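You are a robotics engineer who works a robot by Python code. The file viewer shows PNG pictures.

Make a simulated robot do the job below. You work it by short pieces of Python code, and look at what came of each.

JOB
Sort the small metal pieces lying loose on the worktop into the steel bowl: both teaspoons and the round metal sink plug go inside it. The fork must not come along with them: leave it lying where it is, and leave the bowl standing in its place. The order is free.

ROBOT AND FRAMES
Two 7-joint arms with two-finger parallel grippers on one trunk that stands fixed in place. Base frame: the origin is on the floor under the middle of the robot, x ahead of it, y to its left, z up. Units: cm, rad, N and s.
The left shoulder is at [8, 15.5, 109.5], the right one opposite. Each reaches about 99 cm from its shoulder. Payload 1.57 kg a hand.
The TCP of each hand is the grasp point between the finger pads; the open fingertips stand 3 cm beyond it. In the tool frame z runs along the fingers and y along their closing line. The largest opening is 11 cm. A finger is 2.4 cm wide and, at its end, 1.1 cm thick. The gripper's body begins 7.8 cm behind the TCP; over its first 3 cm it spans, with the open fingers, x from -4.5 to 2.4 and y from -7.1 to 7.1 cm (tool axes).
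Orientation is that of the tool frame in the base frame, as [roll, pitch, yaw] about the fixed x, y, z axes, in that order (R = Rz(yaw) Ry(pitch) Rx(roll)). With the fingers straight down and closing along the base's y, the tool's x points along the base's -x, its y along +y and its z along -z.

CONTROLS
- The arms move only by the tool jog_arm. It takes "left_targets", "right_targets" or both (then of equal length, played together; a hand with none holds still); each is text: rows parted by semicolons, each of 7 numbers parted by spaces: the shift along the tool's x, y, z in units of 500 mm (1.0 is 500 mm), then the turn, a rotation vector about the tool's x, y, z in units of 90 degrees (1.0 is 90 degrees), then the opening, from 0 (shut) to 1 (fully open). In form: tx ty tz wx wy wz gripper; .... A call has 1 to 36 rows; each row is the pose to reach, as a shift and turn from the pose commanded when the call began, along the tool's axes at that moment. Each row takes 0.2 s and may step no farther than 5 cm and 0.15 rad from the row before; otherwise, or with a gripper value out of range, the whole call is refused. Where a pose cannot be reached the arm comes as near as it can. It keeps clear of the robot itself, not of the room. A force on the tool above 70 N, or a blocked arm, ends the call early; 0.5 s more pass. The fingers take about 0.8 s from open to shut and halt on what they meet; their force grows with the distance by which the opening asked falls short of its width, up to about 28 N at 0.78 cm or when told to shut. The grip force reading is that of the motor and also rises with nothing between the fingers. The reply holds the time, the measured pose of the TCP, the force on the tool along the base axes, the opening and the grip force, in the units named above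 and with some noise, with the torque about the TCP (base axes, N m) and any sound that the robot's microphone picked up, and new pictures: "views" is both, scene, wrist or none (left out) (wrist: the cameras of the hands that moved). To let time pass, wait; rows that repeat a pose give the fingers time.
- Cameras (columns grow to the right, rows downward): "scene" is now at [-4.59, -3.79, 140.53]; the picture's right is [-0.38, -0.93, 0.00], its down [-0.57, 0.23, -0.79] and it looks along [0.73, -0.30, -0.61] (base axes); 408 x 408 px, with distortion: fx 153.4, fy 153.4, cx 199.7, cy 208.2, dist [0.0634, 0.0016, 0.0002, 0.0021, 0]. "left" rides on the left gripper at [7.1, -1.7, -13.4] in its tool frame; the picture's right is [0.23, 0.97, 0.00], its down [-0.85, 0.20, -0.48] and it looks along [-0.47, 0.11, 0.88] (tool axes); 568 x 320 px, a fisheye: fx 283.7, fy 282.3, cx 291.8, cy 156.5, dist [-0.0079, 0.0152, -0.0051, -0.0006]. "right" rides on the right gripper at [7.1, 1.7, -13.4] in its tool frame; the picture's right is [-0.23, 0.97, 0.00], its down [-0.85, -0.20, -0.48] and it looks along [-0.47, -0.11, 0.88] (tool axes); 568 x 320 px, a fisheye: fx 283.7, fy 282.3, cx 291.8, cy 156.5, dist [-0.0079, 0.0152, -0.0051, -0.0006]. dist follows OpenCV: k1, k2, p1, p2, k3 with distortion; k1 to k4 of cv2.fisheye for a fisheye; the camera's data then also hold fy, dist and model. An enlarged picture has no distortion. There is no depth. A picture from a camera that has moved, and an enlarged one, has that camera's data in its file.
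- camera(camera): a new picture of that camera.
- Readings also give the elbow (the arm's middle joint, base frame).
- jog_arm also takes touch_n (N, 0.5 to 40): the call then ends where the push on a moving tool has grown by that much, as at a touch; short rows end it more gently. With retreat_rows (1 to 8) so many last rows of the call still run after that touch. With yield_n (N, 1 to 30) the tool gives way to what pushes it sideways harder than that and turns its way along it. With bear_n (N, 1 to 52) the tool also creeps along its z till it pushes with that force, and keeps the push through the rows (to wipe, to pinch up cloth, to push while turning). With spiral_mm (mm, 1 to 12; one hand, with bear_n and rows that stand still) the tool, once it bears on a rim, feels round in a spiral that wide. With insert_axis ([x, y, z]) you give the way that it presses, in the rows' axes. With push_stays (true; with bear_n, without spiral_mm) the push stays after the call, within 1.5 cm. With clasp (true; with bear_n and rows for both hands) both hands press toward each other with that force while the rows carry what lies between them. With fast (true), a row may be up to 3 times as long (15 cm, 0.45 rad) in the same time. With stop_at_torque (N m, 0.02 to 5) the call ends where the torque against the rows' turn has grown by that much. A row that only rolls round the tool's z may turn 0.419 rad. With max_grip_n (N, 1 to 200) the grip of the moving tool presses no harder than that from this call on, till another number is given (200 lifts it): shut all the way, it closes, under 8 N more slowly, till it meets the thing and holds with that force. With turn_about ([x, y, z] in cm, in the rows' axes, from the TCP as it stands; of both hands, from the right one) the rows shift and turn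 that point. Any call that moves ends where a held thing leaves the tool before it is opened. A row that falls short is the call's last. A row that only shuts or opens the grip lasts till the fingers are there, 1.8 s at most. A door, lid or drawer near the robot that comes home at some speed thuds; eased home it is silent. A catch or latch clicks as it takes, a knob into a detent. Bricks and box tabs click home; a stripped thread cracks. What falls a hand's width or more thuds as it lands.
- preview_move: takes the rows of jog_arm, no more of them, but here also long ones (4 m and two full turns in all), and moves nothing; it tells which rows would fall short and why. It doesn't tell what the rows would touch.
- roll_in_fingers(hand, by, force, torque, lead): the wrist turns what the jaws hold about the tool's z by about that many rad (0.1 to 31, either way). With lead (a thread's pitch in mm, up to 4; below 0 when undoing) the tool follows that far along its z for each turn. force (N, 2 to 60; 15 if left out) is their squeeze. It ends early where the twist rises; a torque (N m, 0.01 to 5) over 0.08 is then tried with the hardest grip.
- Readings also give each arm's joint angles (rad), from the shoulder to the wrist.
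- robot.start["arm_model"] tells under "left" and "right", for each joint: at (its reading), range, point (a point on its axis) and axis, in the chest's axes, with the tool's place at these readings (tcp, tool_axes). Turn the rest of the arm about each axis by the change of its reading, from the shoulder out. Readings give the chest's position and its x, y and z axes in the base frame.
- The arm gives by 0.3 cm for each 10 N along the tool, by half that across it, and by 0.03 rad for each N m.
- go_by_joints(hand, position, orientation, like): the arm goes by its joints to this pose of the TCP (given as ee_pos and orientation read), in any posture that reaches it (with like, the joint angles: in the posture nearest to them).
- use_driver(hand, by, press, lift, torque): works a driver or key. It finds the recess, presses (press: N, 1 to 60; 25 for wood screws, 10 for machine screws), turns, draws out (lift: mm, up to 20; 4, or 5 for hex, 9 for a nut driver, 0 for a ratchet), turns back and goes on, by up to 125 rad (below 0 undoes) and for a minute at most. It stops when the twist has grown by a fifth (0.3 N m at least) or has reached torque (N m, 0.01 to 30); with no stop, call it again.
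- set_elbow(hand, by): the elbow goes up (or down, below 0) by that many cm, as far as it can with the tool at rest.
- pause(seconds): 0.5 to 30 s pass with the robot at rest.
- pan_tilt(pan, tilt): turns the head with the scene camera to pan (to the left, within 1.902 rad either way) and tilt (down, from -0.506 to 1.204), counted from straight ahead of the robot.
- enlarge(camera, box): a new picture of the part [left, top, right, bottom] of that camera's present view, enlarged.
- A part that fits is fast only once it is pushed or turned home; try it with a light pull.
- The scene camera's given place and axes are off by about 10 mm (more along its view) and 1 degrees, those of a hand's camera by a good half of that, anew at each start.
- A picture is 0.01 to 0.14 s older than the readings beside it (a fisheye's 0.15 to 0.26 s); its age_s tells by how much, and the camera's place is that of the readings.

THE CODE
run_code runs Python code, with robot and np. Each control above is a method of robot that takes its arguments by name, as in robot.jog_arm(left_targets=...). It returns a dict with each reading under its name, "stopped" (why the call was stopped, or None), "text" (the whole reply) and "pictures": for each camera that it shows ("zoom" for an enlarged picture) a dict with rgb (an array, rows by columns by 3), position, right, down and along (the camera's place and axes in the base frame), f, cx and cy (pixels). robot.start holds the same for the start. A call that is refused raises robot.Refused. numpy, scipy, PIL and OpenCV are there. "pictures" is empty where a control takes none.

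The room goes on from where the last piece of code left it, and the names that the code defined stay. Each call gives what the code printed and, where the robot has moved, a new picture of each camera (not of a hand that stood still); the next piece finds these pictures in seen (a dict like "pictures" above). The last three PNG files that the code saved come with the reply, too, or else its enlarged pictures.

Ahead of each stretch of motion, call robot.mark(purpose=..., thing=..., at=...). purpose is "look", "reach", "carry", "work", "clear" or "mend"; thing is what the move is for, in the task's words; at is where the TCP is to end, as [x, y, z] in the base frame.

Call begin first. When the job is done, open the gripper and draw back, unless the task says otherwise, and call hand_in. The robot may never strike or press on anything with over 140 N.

Request:
begin()

```text
The code runs in /workdir/runs/start0.
time: 0.0
left_ee_pos: [43.33, 1.89, 132.33]
left_orientation: [3.141, -0.002, 3.141]
left_contact_force: [0.3, -0.4, 0.4]
left_torque: [-0.02, -0.03, 0.05]
left_width: 11.0
left_finger_force: 0.0
left_joint angles: [-0.541, 0.061, -0.003, 1.459, -0.14, 1.7, 0.524]
left_elbow: [13.28, 18.47, 148.35]
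right_ee_pos: [36.88, -41.15, 129.43]
right_orientation: [-3.142, -0.002, -3.142]
right_contact_force: [0.3, 0.5, -1.1]
right_torque: [-0.02, 0.0, -0.03]
right_width: 11.01
right_finger_force: 0.1
right_joint angles: [0.548, -0.101, -0.016, 1.539, -0.136, 1.616, -0.576]
right_elbow: [8.34, -21.9, 148.27]
chest position: [8.18, -0.02, 109.44]
chest axes: [[1.0, 0.0004, -0.0021], [-0.0004, 1.0, 0.0006], [0.0021, -0.0006, 1.0]]
head pan, tilt: [-0.386, 0.66]
at 0 s; pictures: scene, right, left
```

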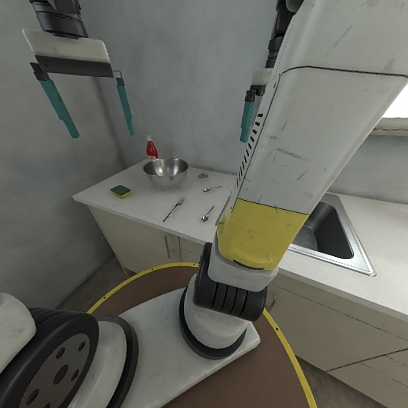

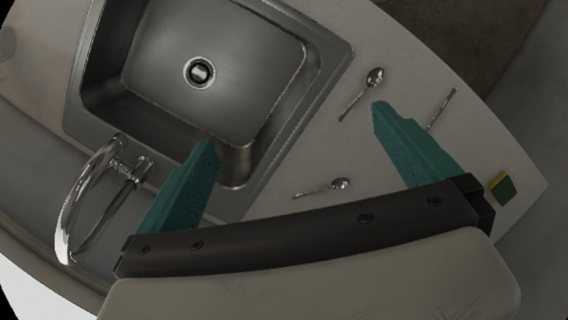

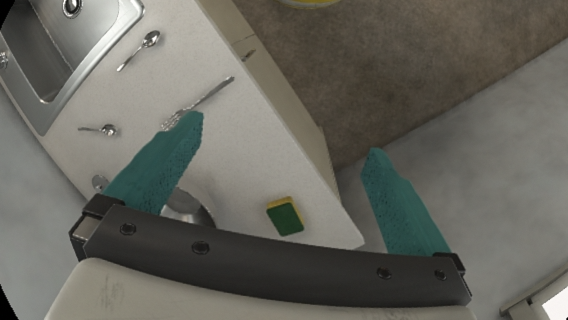

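```python
import cv2, json
from PIL import Image
st=robot.start
for k,v in st.items():
    if k not in('pictures','text'): print(k,v)
for k,p in st['pictures'].items():
    print(k,{a:b for a,b in p.items() if a!='rgb'})
z1=robot.enlarge(camera='scene',box=[130,130,240,240])
print({a:b for a,b in z1['pictures']['zoom'].items() if a!='rgb'}, z1['pictures']['zoom']['rgb'].shape)
z2=robot.enlarge(camera='left',box=[50,10,260,220])
z3=robot.enlarge(camera='right',box=[270,40,470,220])
```

```text
stopped None
time 0.0
left_ee_pos [43.33, 1.89, 132.33]
left_orientation [3.141, -0.002, 3.141]
left_contact_force [0.3, -0.4, 0.4]
left_torque [-0.02, -0.03, 0.05]
left_width 11.0
left_finger_force 0.0
left_joint angles [-0.541, 0.061, -0.003, 1.459, -0.14, 1.7, 0.524]
left_elbow [13.28, 18.47, 148.35]
right_ee_pos [36.88, -41.15, 129.43]
right_orientation [-3.142, -0.002, -3.142]
right_contact_force [0.3, 0.5, -1.1]
right_torque [-0.02, 0.0, -0.03]
right_width 11.01
right_finger_force 0.1
right_joint angles [0.548, -0.101, -0.016, 1.539, -0.136, 1.616, -0.576]
right_elbow [8.34, -21.9, 148.27]
chest position [8.18, -0.02, 109.44]
chest axes [[1.0, 0.0004, -0.0021], [-0.0004, 1.0, 0.0006], [0.0021, -0.0006, 1.0]]
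head pan, tilt [-0.386, 0.66]
arm_model {'left': {'at': [-0.54035, 0.06196, -0.00367, 1.45962, -0.13875, 1.70013, 0.5243], 'range': [[-2.25147, 2.25147], [-1.46608, 2.05949], [-2.56563, 2.56563], [0.03491, 2.56563], [-2.86234, 2.86234], [-2.00713, 2.00713], [-3.00197, 3.00197]], 'point': [[-0.2, 13.17, -14.79], [-0.23, 15.57, 0.02], [0.37, 17.08, 11.67], [5.07, 18.62, 38.95], [14.45, 13.81, 44.2], [34.75, 2.07, 47.33], [34.77, 2.07, 40.33]], 'axis': [[-0.0021, 0.1599, 0.9871], [0.5147, 0.8465, -0.1361], [-0.051, -0.1282, -0.9904], [0.5115, 0.8484, -0.1362], [-0.8581, 0.4962, -0.1321], [0.5004, 0.8658, 0.001], [-0.0032, 0.0007, 1.0]], 'slides': [False, False, False, False, False, False, False], 'tcp': [34.83, 2.06, 23.03], 'tool_axes': [[-1.0, -0.0003, -0.0032], [-0.0003, 1.0, -0.0007], [0.0032, -0.0007, -1.0]]}, 'right': {'at': [0.54716, -0.10158, -0.01553, 1.53903, -0.13631, 1.61687, -0.57561], 'range': [[-2.25147, 2.25147], [-1.46608, 2.05949], [-2.56563, 2.56563], [0.03491, 2.56563], [-2.86234, 2.86234], [-2.00713, 2.00713], [-3.00197, 3.00197]], 'point': [[-0.2, -13.05, -14.77], [-0.23, -15.43, 0.04], [-1.27, -16.67, 11.69], [-0.46, -21.66, 38.95], [8.42, -28.05, 43.31], [28.24, -40.9, 44.47], [28.26, -40.9, 37.47]], 'axis': [[0.0021, 0.1587, -0.9873], [0.52, 0.8431, 0.1366], [-0.0886, -0.1058, 0.9904], [0.5332, 0.8348, 0.1369], [0.8381, -0.5433, 0.049], [0.5439, 0.8391, 0.0012], [0.0032, -0.0006, -1.0]], 'slides': [False, False, False, False, False, False, False], 'tcp': [28.32, -40.91, 20.17], 'tool_axes': [[-1.0, -0.0005, -0.0032], [-0.0005, 1.0, -0.0006], [0.0032, -0.0006, -1.0]]}}
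scene {'position': array([ -4.59,  -3.79, 140.53]), 'right': array([-3.758e-01, -9.267e-01,  2.000e-04]), 'down': array([-0.5696,  0.2308, -0.7889]), 'along': array([ 0.731 , -0.2965, -0.6146]), 'f': 153.4, 'cx': 199.7, 'cy': 208.2, 'fy': 153.4, 'dist': array([0.0634, 0.0016, 0.0002, 0.0021, 0.    ]), 'model': 'radial', 'age_s': 0.048}
right {'position': array([ 29.78, -39.4 , 142.72]), 'right': array([ 2.258e-01,  9.741e-01, -7.000e-04]), 'down': array([ 0.8564, -0.1983,  0.4769]), 'along': array([ 0.4644, -0.1082, -0.879 ]), 'f': 283.7, 'cx': 291.8, 'cy': 156.5, 'fy': 282.3, 'dist': array([-0.0079,  0.0152, -0.0051, -0.0006]), 'model': 'fisheye', 'age_s': 0.194}
left {'position': array([ 36.29,   0.19, 145.74]), 'right': array([-0.2286,  0.9735,  0.0011]), 'down': array([0.8552, 0.2003, 0.4782]), 'along': array([ 0.4653,  0.1103, -0.8783]), 'f': 283.7, 'cx': 291.8, 'cy': 156.5, 'fy': 282.3, 'dist': array([-0.0079,  0.0152, -0.0051, -0.0006]), 'model': 'fisheye', 'age_s': 0.216}
{'position': array([ -4.59,  -3.79, 140.53]), 'right': array([-3.758e-01, -9.267e-01,  2.000e-04]), 'down': array([-0.5696,  0.2308, -0.7889]), 'along': array([ 0.731 , -0.2965, -0.6146]), 'f': 574.7, 'cx': 258.2, 'cy': 288.7, 'age_s': 0.048} (408, 408, 3)
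at 0 s; pictures: 002_zoom.png, 003_zoom.png, 004_zoom.png
```

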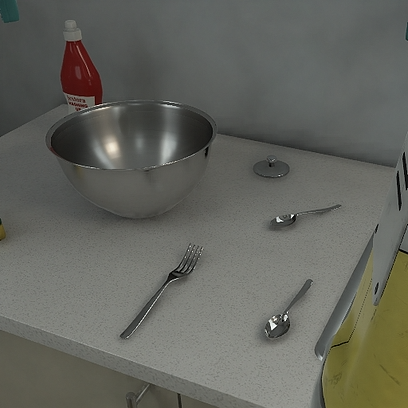

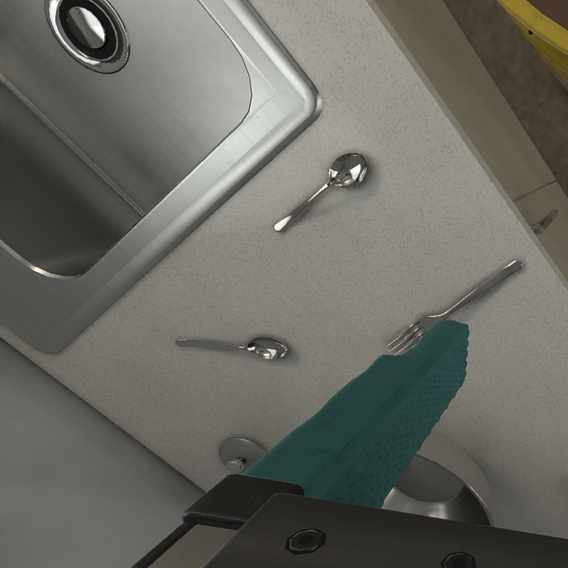

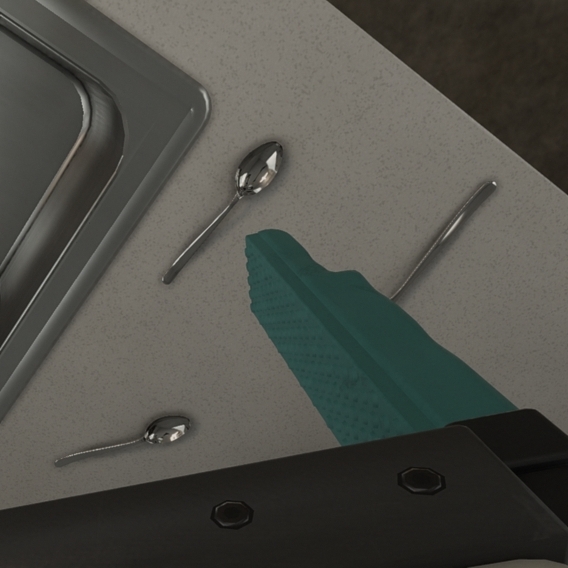

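```python
def ray(p,u,v):
    fx=p['f']; fy=p.get('fy',fx)
    K=np.array([[fx,0,p['cx']],[0,fy,p['cy']],[0,0,1.]])
    pt=np.array([[[u,v]]],float)
    if p.get('model')=='fisheye':
        xy=cv2.fisheye.undistortPoints(pt,K,np.array(p['dist'],float))[0,0]
    elif p.get('model')=='radial':
        xy=cv2.undistortPoints(pt,K,np.array(p['dist'],float))[0,0]
    else: xy=np.array([(u-p['cx'])/fx,(v-p['cy'])/fy])
    d=xy[0]*np.array(p['right'])+xy[1]*np.array(p['down'])+np.array(p['along'])
    return np.array(p['position'],float),d/np.linalg.norm(d)
def proj(p,X):
    X=np.atleast_2d(np.array(X,float))-np.array(p['position'])
    c=np.stack([X@p['right'],X@p['down'],X@p['along']],1)
    fx=p['f']; fy=p.get('fy',fx)
    K=np.array([[fx,0,p['cx']],[0,fy,p['cy']],[0,0,1.]])
    if p.get('model')=='fisheye':
        return cv2.fisheye.projectPoints(c[None],np.zeros(3),np.zeros(3),K,np.array(p['dist'],float))[0][0]
    if p.get('model')=='radial':
        return cv2.projectPoints(c,np.zeros(3),np.zeros(3),K,np.array(p['dist'],float))[0][:,0]
    return np.stack([fx*c[:,0]/c[:,2]+p['cx'],fy*c[:,1]/c[:,2]+p['cy']],1)
def tri(*obs):
    A=np.zeros((3,3));b=np.zeros(3);rs=[]
    for p,u,v in obs:
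        o,d=ray(p,u,v);M=np.eye(3)-np.outer(d,d);A+=M;b+=M@o;rs.append((o,M))
    X=np.linalg.solve(A,b)
    return X.round(2),[round(float(np.linalg.norm(M@(X-o))),2) for o,M in rs]
def onz(p,u,v,z):
    o,d=ray(p,u,v);return (o+d*(z-o[2])/d[2]).round(2)
S=z1['pictures']['zoom'];L=z2['pictures']['zoom'];Rr=z3['pictures']['zoom']
for p in (L,Rr): print({a:b for a,b in p.items() if a!='rgb'})
pts={'A_end':[(S,310,281),(L,277,229),(Rr,166,281)],
'A_tip':[(S,268,338),(L,364,157),(Rr,279,143)],
'A_neck':[(S,286,313),(L,329,184),(Rr,239,195)],
'B_end':[(S,341,206),(L,177,343),(Rr,56,463)],
'B_tip':[(S,270,223),(L,288,350),(Rr,190,423)],
'fork_end':[(S,123,337),(L,522,263),(Rr,495,183)],
'plug':[(S,271,159),(L,236,465)]}
for k,o in pts.items():
    print(k,tri(*o), tri(*o[1:]) if len(o)>2 else '')
z4=robot.enlarge(camera='scene',box=[185,160,225,200])
z5=robot.enlarge(camera='left',box=[70,150,130,210])
z6=robot.enlarge(camera='scene',box=[130,128,200,198])
```

```text
{'position': array([ 36.29,   0.19, 145.74]), 'right': array([-0.2286,  0.9735,  0.0011]), 'down': array([0.8552, 0.2003, 0.4782]), 'along': array([ 0.4653,  0.1103, -0.8783]), 'f': 471.0, 'cx': 621.1, 'cy': 400.1, 'age_s': 0.216}
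{'position': array([ 29.78, -39.4 , 142.72]), 'right': array([ 2.258e-01,  9.741e-01, -7.000e-04]), 'down': array([ 0.8564, -0.1983,  0.4769]), 'along': array([ 0.4644, -0.1082, -0.879 ]), 'f': 657.9, 'cx': 53.4, 'cy': 365.4, 'age_s': 0.194}
A_end (array([ 52.22, -34.69,  91.41]), [0.34, 0.67, 0.91]) (array([ 52.38, -34.83,  90.58]), [0.74, 0.74])
A_tip (array([ 42.92, -24.78,  92.03]), [0.48, 0.46, 0.87]) (array([ 42.86, -25.  ,  91.37]), [0.61, 0.61])
A_neck (array([ 46.06, -28.29,  92.45]), [0.31, 0.64, 0.9]) (array([ 46.11, -28.38,  91.74]), [0.73, 0.73])
B_end (array([ 68.6 , -48.03,  91.67]), [0.68, 0.97, 1.14]) (array([ 69.25, -48.27,  90.44]), [0.94, 0.94])
B_tip (array([ 66.3 , -34.49,  92.55]), [0.71, 0.75, 1.17]) (array([ 66.96, -34.73,  90.97]), [0.79, 0.79])
fork_end (array([50.01, -8.19, 91.43]), [0.7, 0.45, 1.09]) (array([50.16, -8.07, 89.96]), [0.61, 0.61])
plug (array([ 85.71, -42.5 ,  93.88]), [0.57, 0.57])
at 0 s; pictures: 005_zoom.png, 006_zoom.png, 007_zoom.png
```

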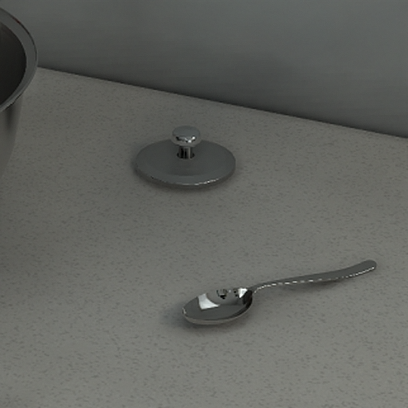

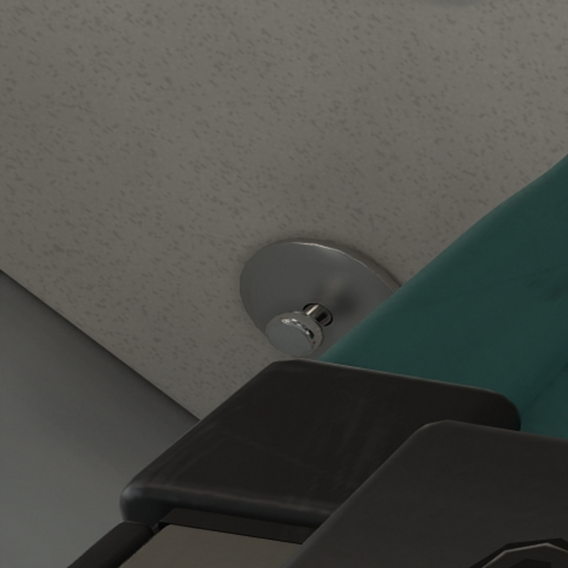

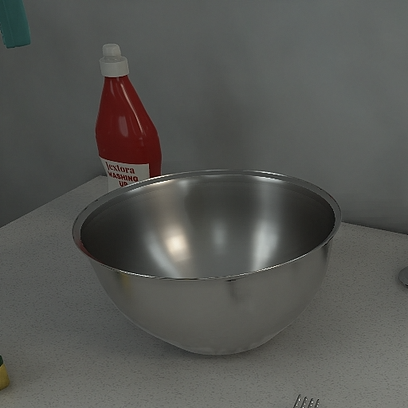

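```python
from scipy.optimize import least_squares
from scipy.spatial.transform import Rotation as Rot, Slerp
S2=z4['pictures']['zoom'];L2=z5['pictures']['zoom'];S3=z6['pictures']['zoom']
print('knob',tri((S2,186,132),(L2,291,338)),'stem foot',tri((S2,186,157),(L2,318,316)))
for z in (90,91):
    print(z,'plug edges',onz(S2,134,163,z+.5),onz(S2,236,165,z+.5),onz(S2,185,186,z+.5),onz(L2,240,285,z+.5),onz(L2,305,239,z+.5))
    print('wall',onz(S2,40,68,z),onz(S2,405,138,z),onz(L,0,338,z),onz(L,205,492,z))
    print('front',onz(S,0,316,z),onz(S,270,407,z))
rim=[(72,232),(85,208),(120,188),(170,174),(220,170),(270,173),(315,187),(341,214),(328,243),(290,262),(230,278),(170,280),(120,272),(88,256)]
for z in (98,99,100,101,102,103,104):
    P=np.array([onz(S3,u,v,z) for u,v in rim])
    r=least_squares(lambda a:np.hypot(P[:,0]-a[0],P[:,1]-a[1])-a[2],[70,-20,12])
    print(z,r.x.round(2),np.std(r.fun).round(2), 'base front px',proj(S3,[r.x[0]-5,r.x[1]+.7,90.5]).round(), )
print(onz(S3,215,355,90.5))
im=Image.fromarray(st['pictures']['left']['rgb']).resize((1704,960),Image.LANCZOS);a=np.array(im)
for z,c in ((99,(255,0,0)),(101,(0,255,0)),(103,(0,0,255))):
    P=np.array([onz(S3,u,v,z) for u,v in rim])
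    r=least_squares(lambda a:np.hypot(P[:,0]-a[0],P[:,1]-a[1])-a[2],[70,-20,12]).x
    t=np.linspace(0,6.28,100)
    for u,v in proj(st['pictures']['left'],np.c_[r[0]+r[2]*np.cos(t),r[1]+r[2]*np.sin(t),z+0*t]): cv2.circle(a,(int(u*3+1),int(v*3+1)),1,c,-1)
Image.fromarray(a).save('ov.png')
Image.fromarray(st['pictures']['scene']['rgb']).resize((1224,1224),Image.LANCZOS).save('sc.png')
```

```text
knob (array([ 86.05, -42.71,  94.03]), [0.59, 0.59]) stem foot (array([ 86.44, -42.96,  92.02]), [0.53, 0.53])
90 plug edges [ 90.41 -41.1   90.5 ] [ 87.41 -47.67  90.5 ] [ 85.8  -43.07  90.5 ] [ 86.59 -46.53  90.5 ] [ 83.44 -43.45  90.5 ]
wall [109.93 -40.73  90.  ] [ 87.67 -61.49  90.  ] [ 74.96 -70.75  90.  ] [ 95.44 -50.21  90.  ]
front [63.03  6.35 90.  ] [ 34.82 -21.22  90.  ]
91 plug edges [ 88.51 -40.35  91.5 ] [ 85.57 -46.8   91.5 ] [ 83.99 -42.28  91.5 ] [ 85.68 -45.69  91.5 ] [ 82.59 -42.66  91.5 ]
wall [107.66 -40.    91.  ] [ 85.84 -60.35  91.  ] [ 74.26 -69.47  91.  ] [ 94.38 -49.3   91.  ]
front [61.7   6.14 91.  ] [ 34.04 -20.88  91.  ]
98 [ 98.9  -20.62  15.93] 0.32 base front px [[221. 295.]]
99 [ 96.47 -20.22  15.55] 0.32 base front px [[222. 305.]]
100 [ 94.04 -19.83  15.18] 0.31 base front px [[223. 315.]]
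101 [ 91.6  -19.43  14.81] 0.3 base front px [[225. 325.]]
102 [ 89.17 -19.04  14.43] 0.29 base front px [[226. 335.]]
103 [ 86.74 -18.64  14.06] 0.29 base front px [[228. 347.]]
104 [ 84.3  -18.24  13.68] 0.28 base front px [[230. 358.]]
[ 80.51 -16.24  90.5 ]
at 0 s; pictures: ov.png, sc.png
```

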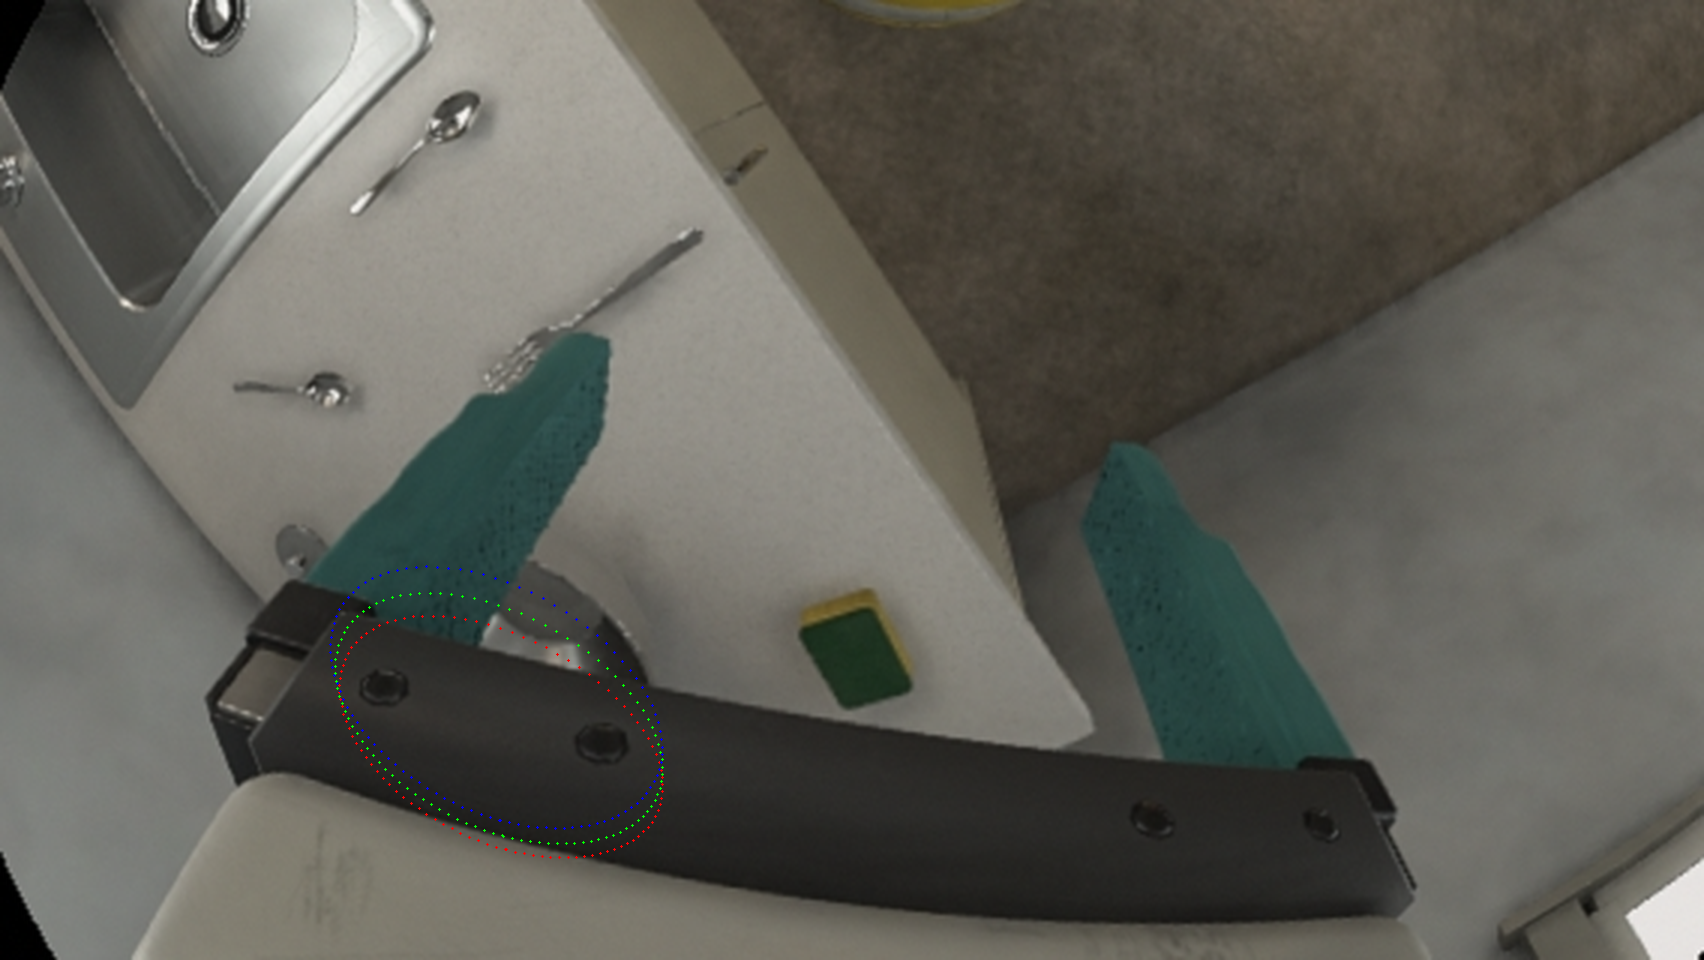

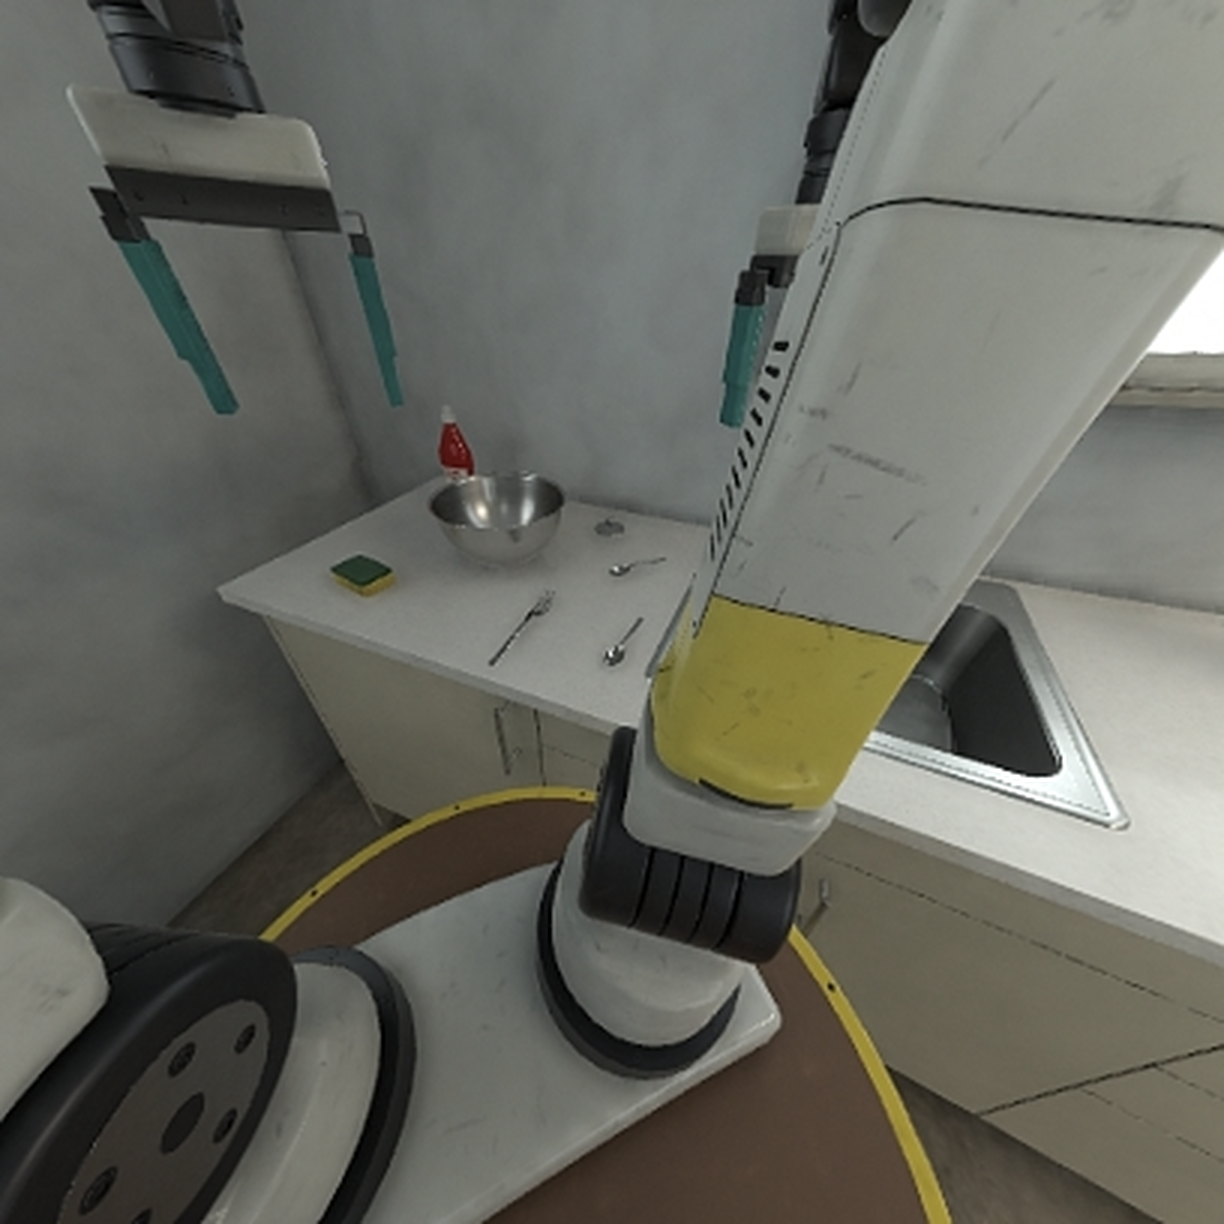

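```python
z7=robot.enlarge(camera='left',box=[150,170,230,250])
z8=robot.enlarge(camera='left',box=[250,160,380,290])
z9=robot.enlarge(camera='scene',box=[65,150,145,230])
```

```text
at 0 s; pictures: 008_zoom.png, 009_zoom.png, 010_zoom.png
```

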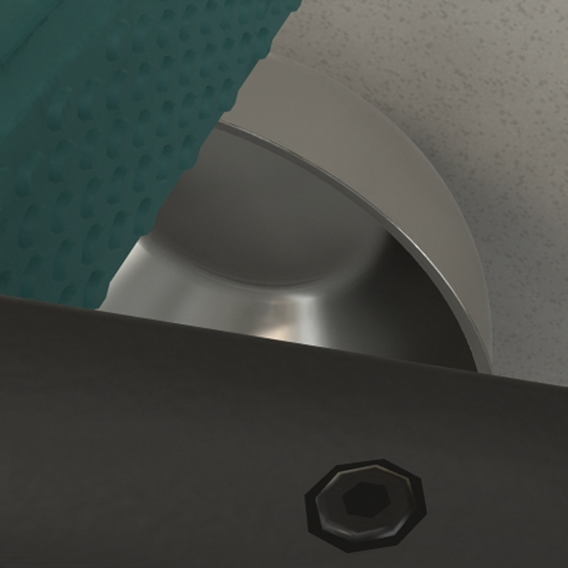

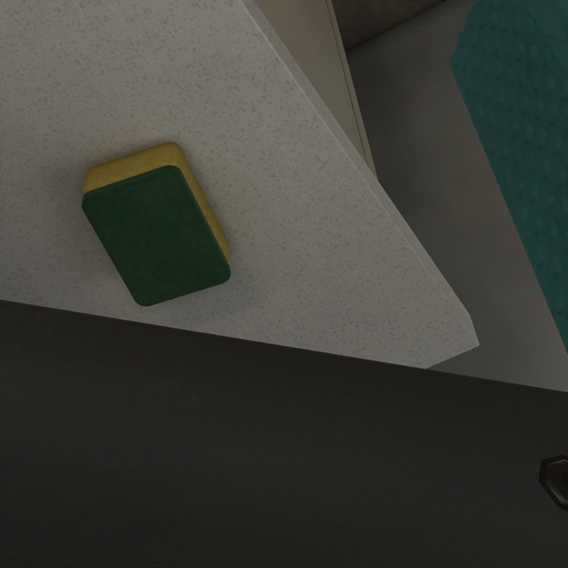

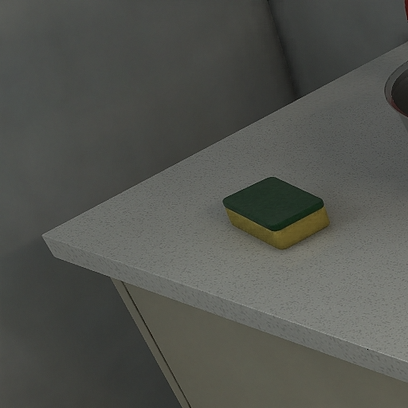

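```python
L3=z7['pictures']['zoom'];L4=z8['pictures']['zoom'];S4=z9['pictures']['zoom']
for p in (S,S2,S3,S4): p['cam']='scene'
for p in (L,L2,L3,L4): p['cam']='left'
Rr['cam']='right'
def corr(p,e):
    q=dict(p);M=np.stack([p['right'],p['down'],p['along']],1)
    M2=M@Rot.from_rotvec(e[3:]).as_matrix()
    q['position']=np.array(p['position'])+M@e[:3];q['right'],q['down'],q['along']=M2.T
    return q
pts['plug']=[(S2,186,132),(L2,291,338)]
pts['foot']=[(S2,186,156),(L2,318,316)]
pts['corner']=[(S4,41,236),(L4,480,345)]
pts['sp1']=[(S4,275,227),(L4,177,170)]
pts['sp2']=[(S4,323,201),(L4,83,200)]
pts['sp3']=[(S4,272,177),(L4,141,305)]
hts={'A_end':(.5,.4),'A_tip':(.8,.4),'B_end':(.5,.4),'B_tip':(.8,.4),'fork_end':(.5,.4),'corner':(0,.05),'foot':(.8,.4)}
rimL=[(220,123),(280,148),(340,183),(400,232),(450,297),(482,365)]
names=list(pts)
cams=['scene','left','right']
def res(x):
    E={c:x[6*i:6*i+6] for i,c in enumerate(cams)};zt=x[18];b=x[19:23];r=[]
    for c in cams:
        s=1 if c=='scene' else .55
        r+=list(E[c][:3]/(.7*s))+list(E[c][3:]/(.012*s))
    for i,n in enumerate(names):
        X=x[23+3*i:26+3*i]
        for p,u,v in pts[n]: r+=list((proj(corr(p,E[p['cam']]),X)[0]-[u,v])/(p['f']*.003))
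        if n in hts: r.append((X[2]-zt-hts[n][0])/hts[n][1])
    for p,l in ((S3,rim),(L3,rimL)):
        q=corr(p,E[p['cam']])
        for u,v in l:
            o,d=ray(q,u,v);P=o+d*(b[2]-o[2])/d[2];r.append((np.hypot(*(P-b[:3])[:2])-b[3])/.25)
    return np.array(r)
x0=np.r_[np.zeros(18),90.5,88,-19,102,14,np.concatenate([tri(*pts[n])[0] for n in names])]
sol=least_squares(res,x0,x_scale='jac');x=sol.x
sd=np.sqrt(np.diag(np.linalg.inv(sol.jac.T@sol.jac)))
print(sol.cost,x[:18].round(3).reshape(3,6),'table',x[18],sd[18],'bowl',x[19:23],sd[19:23])
for i,n in enumerate(names): print(n,x[23+3*i:26+3*i].round(2),sd[23+3*i:26+3*i].round(2))
E={c:x[6*i:6*i+6].copy() for i,c in enumerate(cams)}
zt=x[18]
print('wall',onz(corr(S2,E['scene']),40,68,zt),onz(corr(S2,E['scene']),405,138,zt),onz(corr(L,E['left']),0,338,zt),onz(corr(L,E['left']),205,492,zt))
print('bowl floor edge',[onz(corr(L3,E['left']),u,v,zt+.4) for u,v in [(155,235),(210,272),(280,288),(340,278),(380,250)]], onz(corr(S3,E['scene']),215,355,zt))
```

```text
10.836779054517393 [[ 0.158 -0.027  0.554 -0.016 -0.001 -0.015]
 [ 0.25  -0.317  0.194  0.005 -0.001  0.006]
 [-0.074  0.33  -0.297 -0.005  0.001  0.001]] table 89.98530175116376 0.8384617969033565 bowl [ 83.03521795 -17.78761633 102.46236097  13.20092758] [0.97296843 0.40736148 0.73896178 0.2144391 ]
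A_end [ 52.32 -34.81  90.37] [0.53 0.44 0.84]
A_tip [ 42.83 -24.83  91.06] [0.42 0.36 0.8 ]
A_neck [ 46.06 -28.3   91.48] [0.45 0.38 0.8 ]
B_end [ 69.11 -48.37  90.38] [0.79 0.63 0.89]
B_tip [ 66.88 -34.73  90.99] [0.73 0.47 0.86]
fork_end [50.06 -8.01 90.32] [0.5  0.37 0.83]
plug [ 85.89 -42.78  92.44] [1.26 0.82 1.08]
foot [ 85.98 -42.86  90.72] [1.08 0.67 0.91]
corner [88.13 34.   89.98] [1.11 0.91 0.84]
sp1 [75.5   9.33 93.24] [1.03 0.56 1.02]
sp2 [78.81  4.33 93.42] [1.11 0.51 1.04]
sp3 [86.5   9.54 93.29] [1.36 0.6  1.11]
wall [104.6  -38.59  89.99] [ 84.39 -59.18  89.99] [ 73.64 -69.96  89.99] [ 93.91 -49.65  89.99]
bowl floor edge [array([ 86.17, -21.66,  90.39]), array([ 87.7 , -19.34,  90.39]), array([ 87.94, -16.37,  90.39]), array([ 86.8 , -13.87,  90.39]), array([ 84.88, -12.3 ,  90.39])] [ 77.77 -15.66  89.99]
at 0 s; pictures: none, as the robot has not moved
```

```python
from scipy.interpolate import PchipInterpolator, CubicSpline
R0=Rot.from_matrix(np.array([[-1,0,0],[0,1,0],[0,0,-1.]]))
def ori(yaw,lean=0,az=0):
    # fingers down, turned by yaw; fingertips leaning by `lean` toward azimuth az (degrees)
    a=np.radians(az);ax=np.array([np.sin(a),-np.cos(a),0])
    return Rot.from_rotvec(ax*np.radians(lean))*Rot.from_euler('z',yaw,degrees=True)*R0
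cur={'p':np.array(st['right_ee_pos']),'R':Rot.from_euler('xyz',st['right_orientation']),'g':1.0}
def rowtxt(poses):
    out=[]
    for p,R,g in poses:
        t=cur['R'].inv().apply(np.array(p)-cur['p'])/50;w=(cur['R'].inv()*R).as_rotvec()/(np.pi/2)
        out.append(' '.join('%.5f'%v for v in [*t,*w,g]))
    return '; '.join(out)
def path(wps,step=4.0,astep=.12,nmin=3):
    P=np.array([cur['p']]+[w[0] for w in wps],float);Rs=Rot.concatenate([cur['R']]+[w[1] for w in wps]);G=[cur['g']]+[w[2] for w in wps]
    d=[max(np.linalg.norm(P[i+1]-P[i])/step,(Rs[i].inv()*Rs[i+1]).magnitude()/astep,1e-3) for i in range(len(wps))]
    s=np.r_[0,np.cumsum(d)];f=PchipInterpolator(s,P);sl=Slerp(s,Rs)
    for n in range(max(nmin,int(np.ceil(s[-1]))),37):
        k=np.arange(n);v=np.minimum(1,np.minimum((k+1)/3.,(n-k)/3.5));u=np.clip(np.cumsum(v)/v.sum()*s[-1],0,s[-1])
        Q=f(np.r_[0,u]);RR=sl(np.r_[0,u])
        if np.linalg.norm(np.diff(Q,axis=0),axis=1).max()<=step*1.1 and (RR[:-1].inv()*RR[1:]).magnitude().max()<=astep*1.1: break
    return [(f(t),sl(t),float(np.interp(t,s,G))) for t in u]
def brief(r):
    print({k:r[k] for k in ('stopped','time','right_ee_pos','right_orientation','right_contact_force','right_width','right_finger_force','right_joint angles','right_elbow') if k in r})
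    for l in r['text'].split('\n'):
        if not l.startswith(('left_','right_','chest','head','time')): print('>',l)
def run(poses,views='wrist',**kw):
    r=robot.jog_arm(right_targets=rowtxt(poses),views=views,**kw)
    m=np.array(r['right_ee_pos']);mR=Rot.from_euler('xyz',r['right_orientation'])
    p,R,g=poses[-1]
    print('err',(m-p).round(2),round((R.inv()*mR).magnitude(),4))
    if r['stopped'] or np.linalg.norm(m-p)>.4: cur.update(p=m,R=mR,g=g)
    else: cur.update(p=np.array(p,float),R=R,g=g)
    brief(r);return r
for n,p,R in [('A',(47.3,-29.5,93.2),ori(-46)),('B',(68,-41,93.2),ori(-81)),
  ('bowl10',(82,-17.7,95),ori(0,10,0)),('bowl10y',(82,-17.7,95),ori(-45,10,0)),('bowl up',(81,-17.7,111),ori(-45,18,0)),
  ('plug22',(85,-42.5,93.6),ori(-19,22,-19)),('plug28',(84.7,-42.4,93.6),ori(-19,28,-19)),('plugup',(82,-38,110),ori(-19,28,-19))]:
    print(n,robot.preview_move(right_targets=rowtxt([(p,R,.4)]))['text'])
```

```text
A every row is in reach
B every row is in reach
bowl10 every row is in reach
bowl10y every row is in reach
bowl up every row is in reach
plug22 every row is in reach
plug28 every row is in reach
plugup every row is in reach
at 0 s; pictures: scene
```

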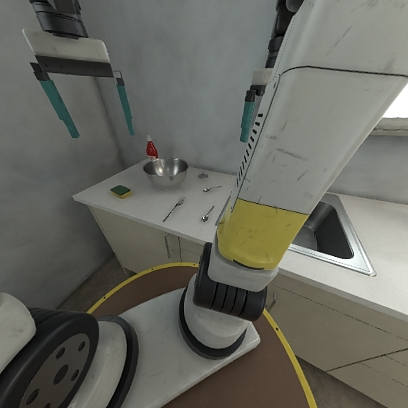

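```python
robot.mark(purpose='reach',thing='near teaspoon',at=[47.3,-29.5,93.2])
r=run(path([((47.3,-29.5,99),ori(-46.4),.36)]))
a1=robot.camera(camera='right')['pictures']['right']
A1=robot.enlarge(camera='right',box=[170,20,390,240])['pictures']['zoom']
AS=robot.enlarge(camera='scene',box=[165,160,245,240])['pictures']['zoom']
```

```text
err [-0.22  0.11 -0.03] 0.0011
{'stopped': None, 'time': 3.6, 'right_ee_pos': [47.08, -29.39, 98.97], 'right_orientation': [3.142, 0.001, 2.332], 'right_contact_force': [0.4, -0.2, -1.2], 'right_width': 3.91, 'right_finger_force': 0.0, 'right_joint angles': [0.365, 0.232, 0.089, 2.105, -0.25, 0.777, 0.709], 'right_elbow': [19.94, -25.58, 145.28]}
> right joints allow a turn about the tool's z of: [2.443, -4.538]
at 4 s; pictures: scene, right, 022_zoom.png, 023_zoom.png
```

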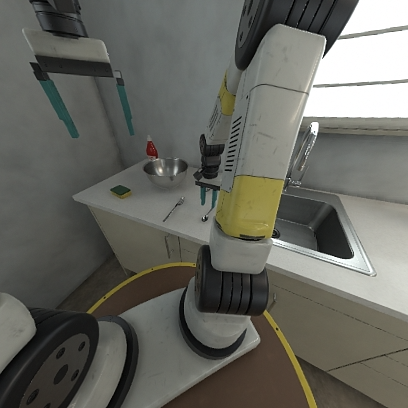

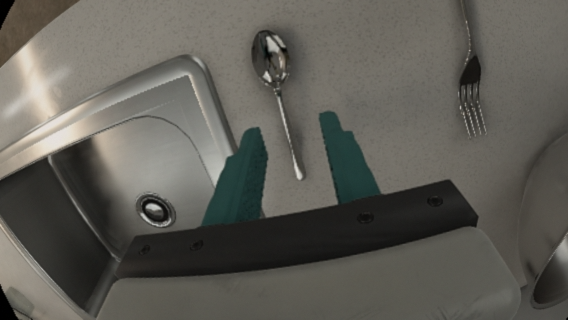

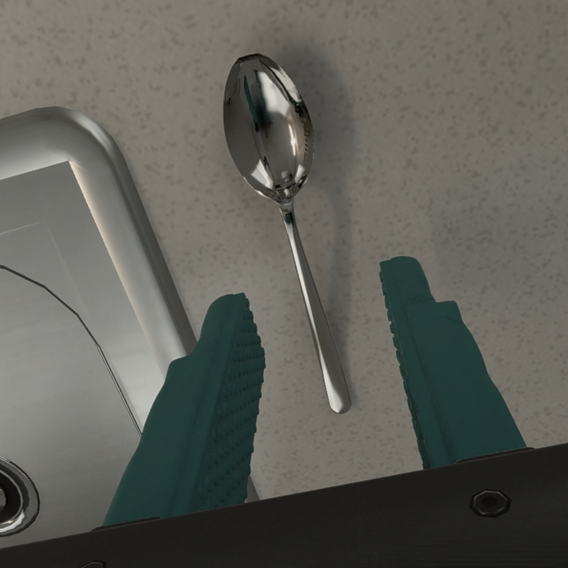

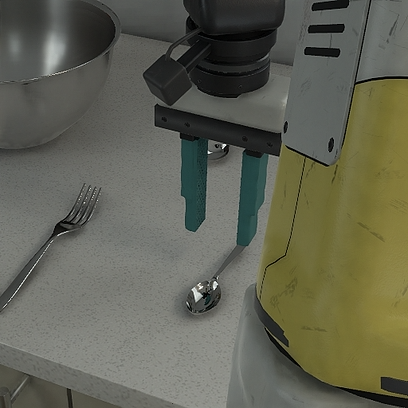

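```python
A1['cam']='right';AS['cam']='scene'
pts['A_end'].append((A1,342,412));pts['A_tip'].append((A1,250,54));pts['A_neck'].append((A1,287,205))
sol=least_squares(res,x,x_scale='jac');x=sol.x
sd=np.sqrt(np.diag(np.linalg.inv(sol.jac.T@sol.jac)))
print(sol.cost,x[:18].round(3).reshape(3,6),'table',x[18],sd[18],'bowl',x[19:23],sd[19:23])
for i,n in enumerate(names): print(n,x[23+3*i:26+3*i].round(2),sd[23+3*i:26+3*i].round(2))
E={c:x[6*i:6*i+6].copy() for i,c in enumerate(cams)}
m=np.array(r['right_ee_pos']);mR=Rot.from_euler('xyz',r['right_orientation'])
for q in (A1,corr(A1,E['right'])):
    print([proj(q,m+mR.apply([a,b,3]))[0].round() for a,b in ((.6,1.96),(.6,-1.96),(-.6,1.96),(-.6,-1.96))])
    print([mR.inv().apply(onz(q,u,v,z)-m).round(2) for u,v,z in ((250,54,91),(287,205,91.3),(342,412,90.4))])
print([proj(corr(AS,E['scene']),m+mR.apply([a,b,3]))[0].round() for a,b in ((.6,1.96),(.6,-1.96))])
```

```text
12.518004380878466 [[ 0.223 -0.145  0.706 -0.016  0.001 -0.014]
 [ 0.144 -0.539  0.049  0.009 -0.003  0.007]
 [ 0.15   0.09  -0.403 -0.003  0.001  0.001]] table 90.75406666815113 0.5024767380530639 bowl [ 81.95203177 -17.87643554 103.01410192  13.02133417] [0.58672451 0.28350712 0.52522763 0.15941977]
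A_end [ 51.59 -34.63  91.18] [0.21 0.24 0.48]
A_tip [ 42.31 -24.81  91.78] [0.22 0.2  0.46]
A_neck [ 45.44 -28.14  92.22] [0.21 0.21 0.48]
B_end [ 68.09 -47.96  91.2 ] [0.36 0.32 0.54]
B_tip [ 65.93 -34.53  91.76] [0.32 0.26 0.53]
fork_end [49.43 -8.19 91.05] [0.26 0.24 0.54]
plug [ 84.61 -42.47  93.21] [0.86 0.65 0.84]
foot [ 84.72 -42.56  91.49] [0.6  0.46 0.6 ]
corner [86.9  33.08 90.75] [0.66 0.57 0.5 ]
sp1 [74.52  8.86 93.91] [0.74 0.39 0.8 ]
sp2 [77.76  3.93 94.11] [0.79 0.35 0.82]
sp3 [85.28  9.03 94.01] [1.01 0.42 0.89]
[array([380., 276.]), array([243., 306.]), array([387., 315.]), array([254., 343.])]
[array([ 6.57, -0.51,  7.96]), array([ 1.93, -0.55,  7.67]), array([-7.14, -0.58,  8.58])]
[array([373., 272.]), array([239., 302.]), array([380., 310.]), array([250., 338.])]
[array([ 6.58, -0.38,  7.96]), array([ 1.83, -0.42,  7.67]), array([-7.42, -0.46,  8.58])]
[array([199., 231.]), array([239., 243.])]
at 4 s; pictures: none, as the robot has not moved
```

```python
g=m+mR.apply([.3,-.5,0]);print(g)
robot.mark(purpose='reach',thing='near teaspoon',at=[g[0],g[1],93.7])
zs=list(np.arange(98.5,94.9,-.5))+list(np.arange(94.7,92.6,-.18))
p0=cur['p'].copy();poses=[]
for i,z in enumerate(zs):
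    f=min(1,(i+1)/6);poses.append((np.r_[p0[:2]*(1-f)+g[:2]*f,z],cur['R'],.36))
r=run(poses,touch_n=2.5)
A2=robot.enlarge(camera='right',box=[170,20,390,240])['pictures']['zoom']
```

```text
[ 46.51105884 -29.51769476  98.96990367]
err [-0.02  0.11  1.35] 0.0011
{'stopped': "stopped in row 15 (right hand): the force on the tool changed by as much as was asked; the commanded pose now lies on the row's line, as far along as the tool got", 'time': 7.2, 'right_ee_pos': [46.49, -29.41, 94.07], 'right_orientation': [3.142, -0.001, 2.332], 'right_contact_force': [0.6, 0.7, -0.1], 'right_width': 3.91, 'right_finger_force': 0.0, 'right_joint angles': [0.361, 0.312, 0.059, 2.169, -0.291, 0.632, 0.738], 'right_elbow': [22.95, -26.49, 144.46]}
> right joints allow a turn about the tool's z of: [3.316, -4.538]
> stopped in row 15 (right hand): the force on the tool changed by as much as was asked; the commanded pose now lies on the row's line, as far along as the tool got
at 7 s; pictures: scene, right, 026_zoom.png
```

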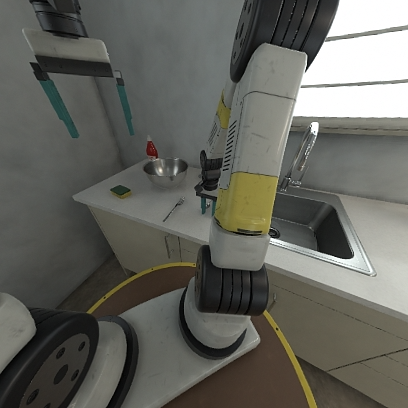

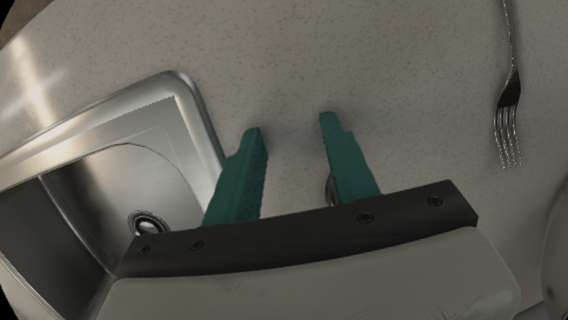

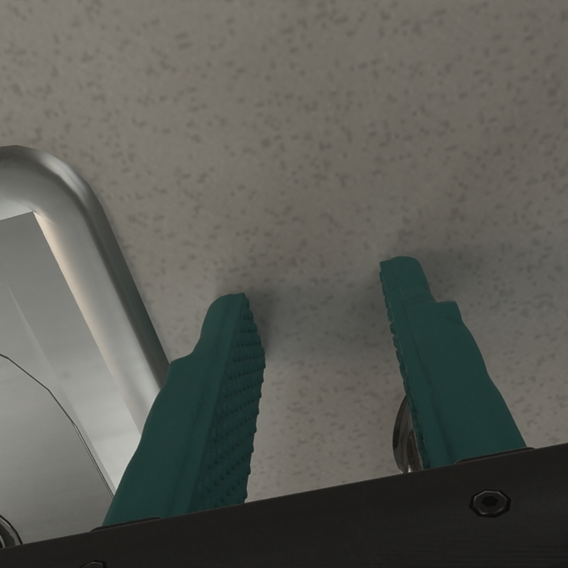

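```python
B1=robot.enlarge(camera='scene',box=[165,160,245,240])['pictures']['zoom']
B2=robot.enlarge(camera='left',box=[50,10,260,220])['pictures']['zoom']
B3=robot.enlarge(camera='right',box=[290,140,380,230])['pictures']['zoom']
print(r['text'])
```

```text
time: 7.2
left_ee_pos: [43.37, 1.9, 132.33]
left_orientation: [3.139, -0.002, 3.141]
left_contact_force: [-0.1, -0.4, -0.2]
left_torque: [-0.03, 0.0, -0.01]
left_width: 11.0
left_finger_force: 0.1
left_joint angles: [-0.541, 0.061, -0.003, 1.459, -0.14, 1.702, 0.525]
left_elbow: [13.28, 18.47, 148.35]
right_ee_pos: [46.49, -29.41, 94.07]
right_orientation: [3.142, -0.001, 2.332]
right_contact_force: [0.6, 0.7, -0.1]
right_torque: [0.01, 0.01, 0.0]
right_width: 3.91
right_finger_force: 0.0
right_joint angles: [0.361, 0.312, 0.059, 2.169, -0.291, 0.632, 0.738]
right_elbow: [22.95, -26.49, 144.46]
right joints allow a turn about the tool's z of: [3.316, -4.538]
chest position: [8.23, -0.01, 109.44]
chest axes: [[1.0, 0.0, -0.0026], [0.0, 1.0, 0.0006], [0.0026, -0.0006, 1.0]]
head pan, tilt: [-0.386, 0.66]
stopped in row 15 (right hand): the force on the tool changed by as much as was asked; the commanded pose now lies on the row's line, as far along as the tool got
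at 7 s; pictures: 028_zoom.png, 029_zoom.png, 030_zoom.png
```

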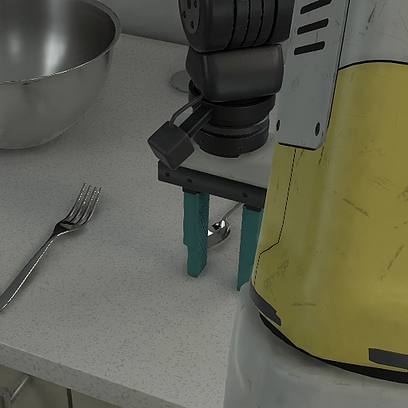

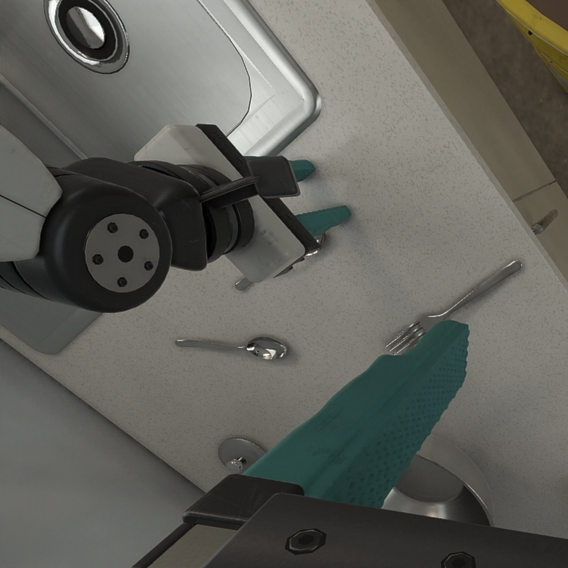

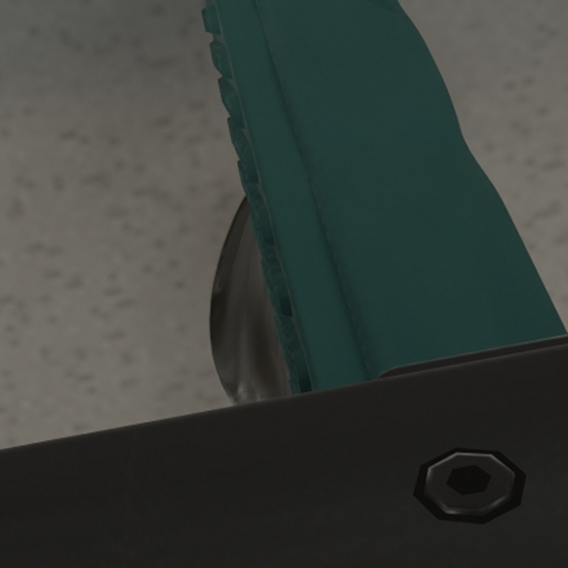

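```python
ZT=91.05
res0=res
sol=least_squares(lambda x:np.r_[res0(x),(x[18]-ZT)/.05],x,x_scale='jac');x=sol.x
print(sol.cost,x[:18].round(3).reshape(3,6),'table',x[18],'bowl',x[19:23])
for i,n in enumerate(names): print(n,x[23+3*i:26+3*i].round(2))
E={c:x[6*i:6*i+6].copy() for i,c in enumerate(cams)}
B4=robot.enlarge(camera='left',box=[95,65,155,125])['pictures']['zoom']
B5=robot.enlarge(camera='scene',box=[190,188,230,228])['pictures']['zoom']
print('end',onz(corr(B2,E['left']),237,288,ZT+.45),'neck',onz(corr(B1,E['scene']),222,220,ZT+1.4),onz(corr(B1,E['scene']),240,204,ZT+1.4))
```

```text
12.68976061415486 [[ 0.201 -0.279  0.773 -0.015  0.001 -0.014]
 [ 0.109 -0.517  0.011  0.008 -0.003  0.007]
 [ 0.15   0.155 -0.492 -0.004  0.001  0.001]] table 91.04709472441742 bowl [ 81.81914694 -17.88280924 103.25954635  12.98803779]
A_end [ 51.58 -34.58  91.42]
A_tip [ 42.35 -24.81  92.02]
A_neck [ 45.46 -28.12  92.45]
B_end [ 68.04 -47.88  91.47]
B_tip [ 65.88 -34.49  92.03]
fork_end [49.42 -8.23 91.32]
plug [ 84.51 -42.41  93.47]
foot [ 84.6  -42.49  91.78]
corner [86.73 32.88 91.05]
sp1 [74.42  8.76 94.18]
sp2 [77.64  3.84 94.38]
sp3 [85.12  8.93 94.29]
end [ 59.36 -39.66  91.5 ] neck [ 53.43 -32.49  92.45] [ 55.29 -35.38  92.45]
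at 7 s; pictures: 031_zoom.png, 032_zoom.png
```

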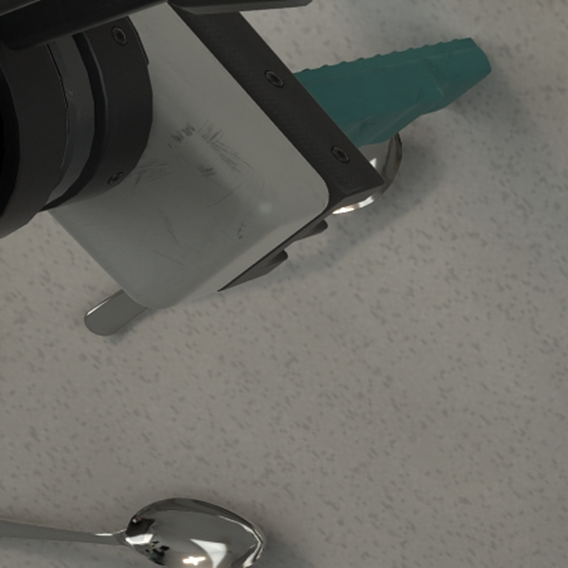

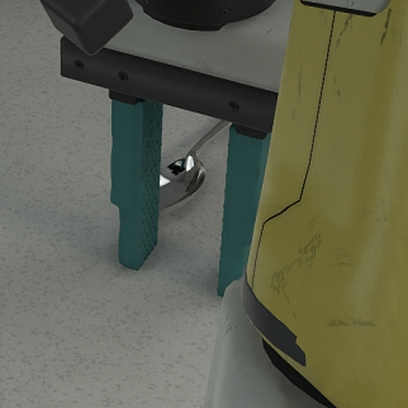

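```python
e=onz(corr(B4,E['left']),87,327,ZT+.4);nk=onz(corr(B5,E['scene']),191,153,ZT+1.4);print(e,nk)
d=(e-nk)[:2];d/=np.linalg.norm(d);yaw=np.degrees(np.arctan2(d[1],d[0]));g=nk[:2]+1.8*d;print(g,yaw)
robot.mark(purpose='mend',thing='near teaspoon',at=[g[0],g[1],97.2])
p0=cur['p']
r=run(path([((p0[0]+.5,p0[1]-.3,97.3),cur['R'],.36),((g[0],g[1],97.2),ori(yaw),.36)],step=2.5))
A3=robot.enlarge(camera='right',box=[170,0,390,220])['pictures']['zoom']
```

```text
[ 59.4  -39.85  91.45] [ 53.52 -32.71  92.45]
[ 54.66427306 -34.09947442] -50.5275401516562
err [-0.07  0.03 -0.04] 0.0045
{'stopped': None, 'time': 9.2, 'right_ee_pos': [54.59, -34.07, 97.16], 'right_orientation': [3.141, -0.003, 2.263], 'right_contact_force': [0.0, 0.4, -0.3], 'right_width': 3.91, 'right_finger_force': 0.1, 'right_joint angles': [0.38, 0.429, 0.049, 1.833, -0.229, 0.84, 0.693], 'right_elbow': [26.52, -28.13, 141.82]}
> right joints allow a turn about the tool's z of: [3.142, -4.363]
at 9 s; pictures: scene, right, 034_zoom.png
```

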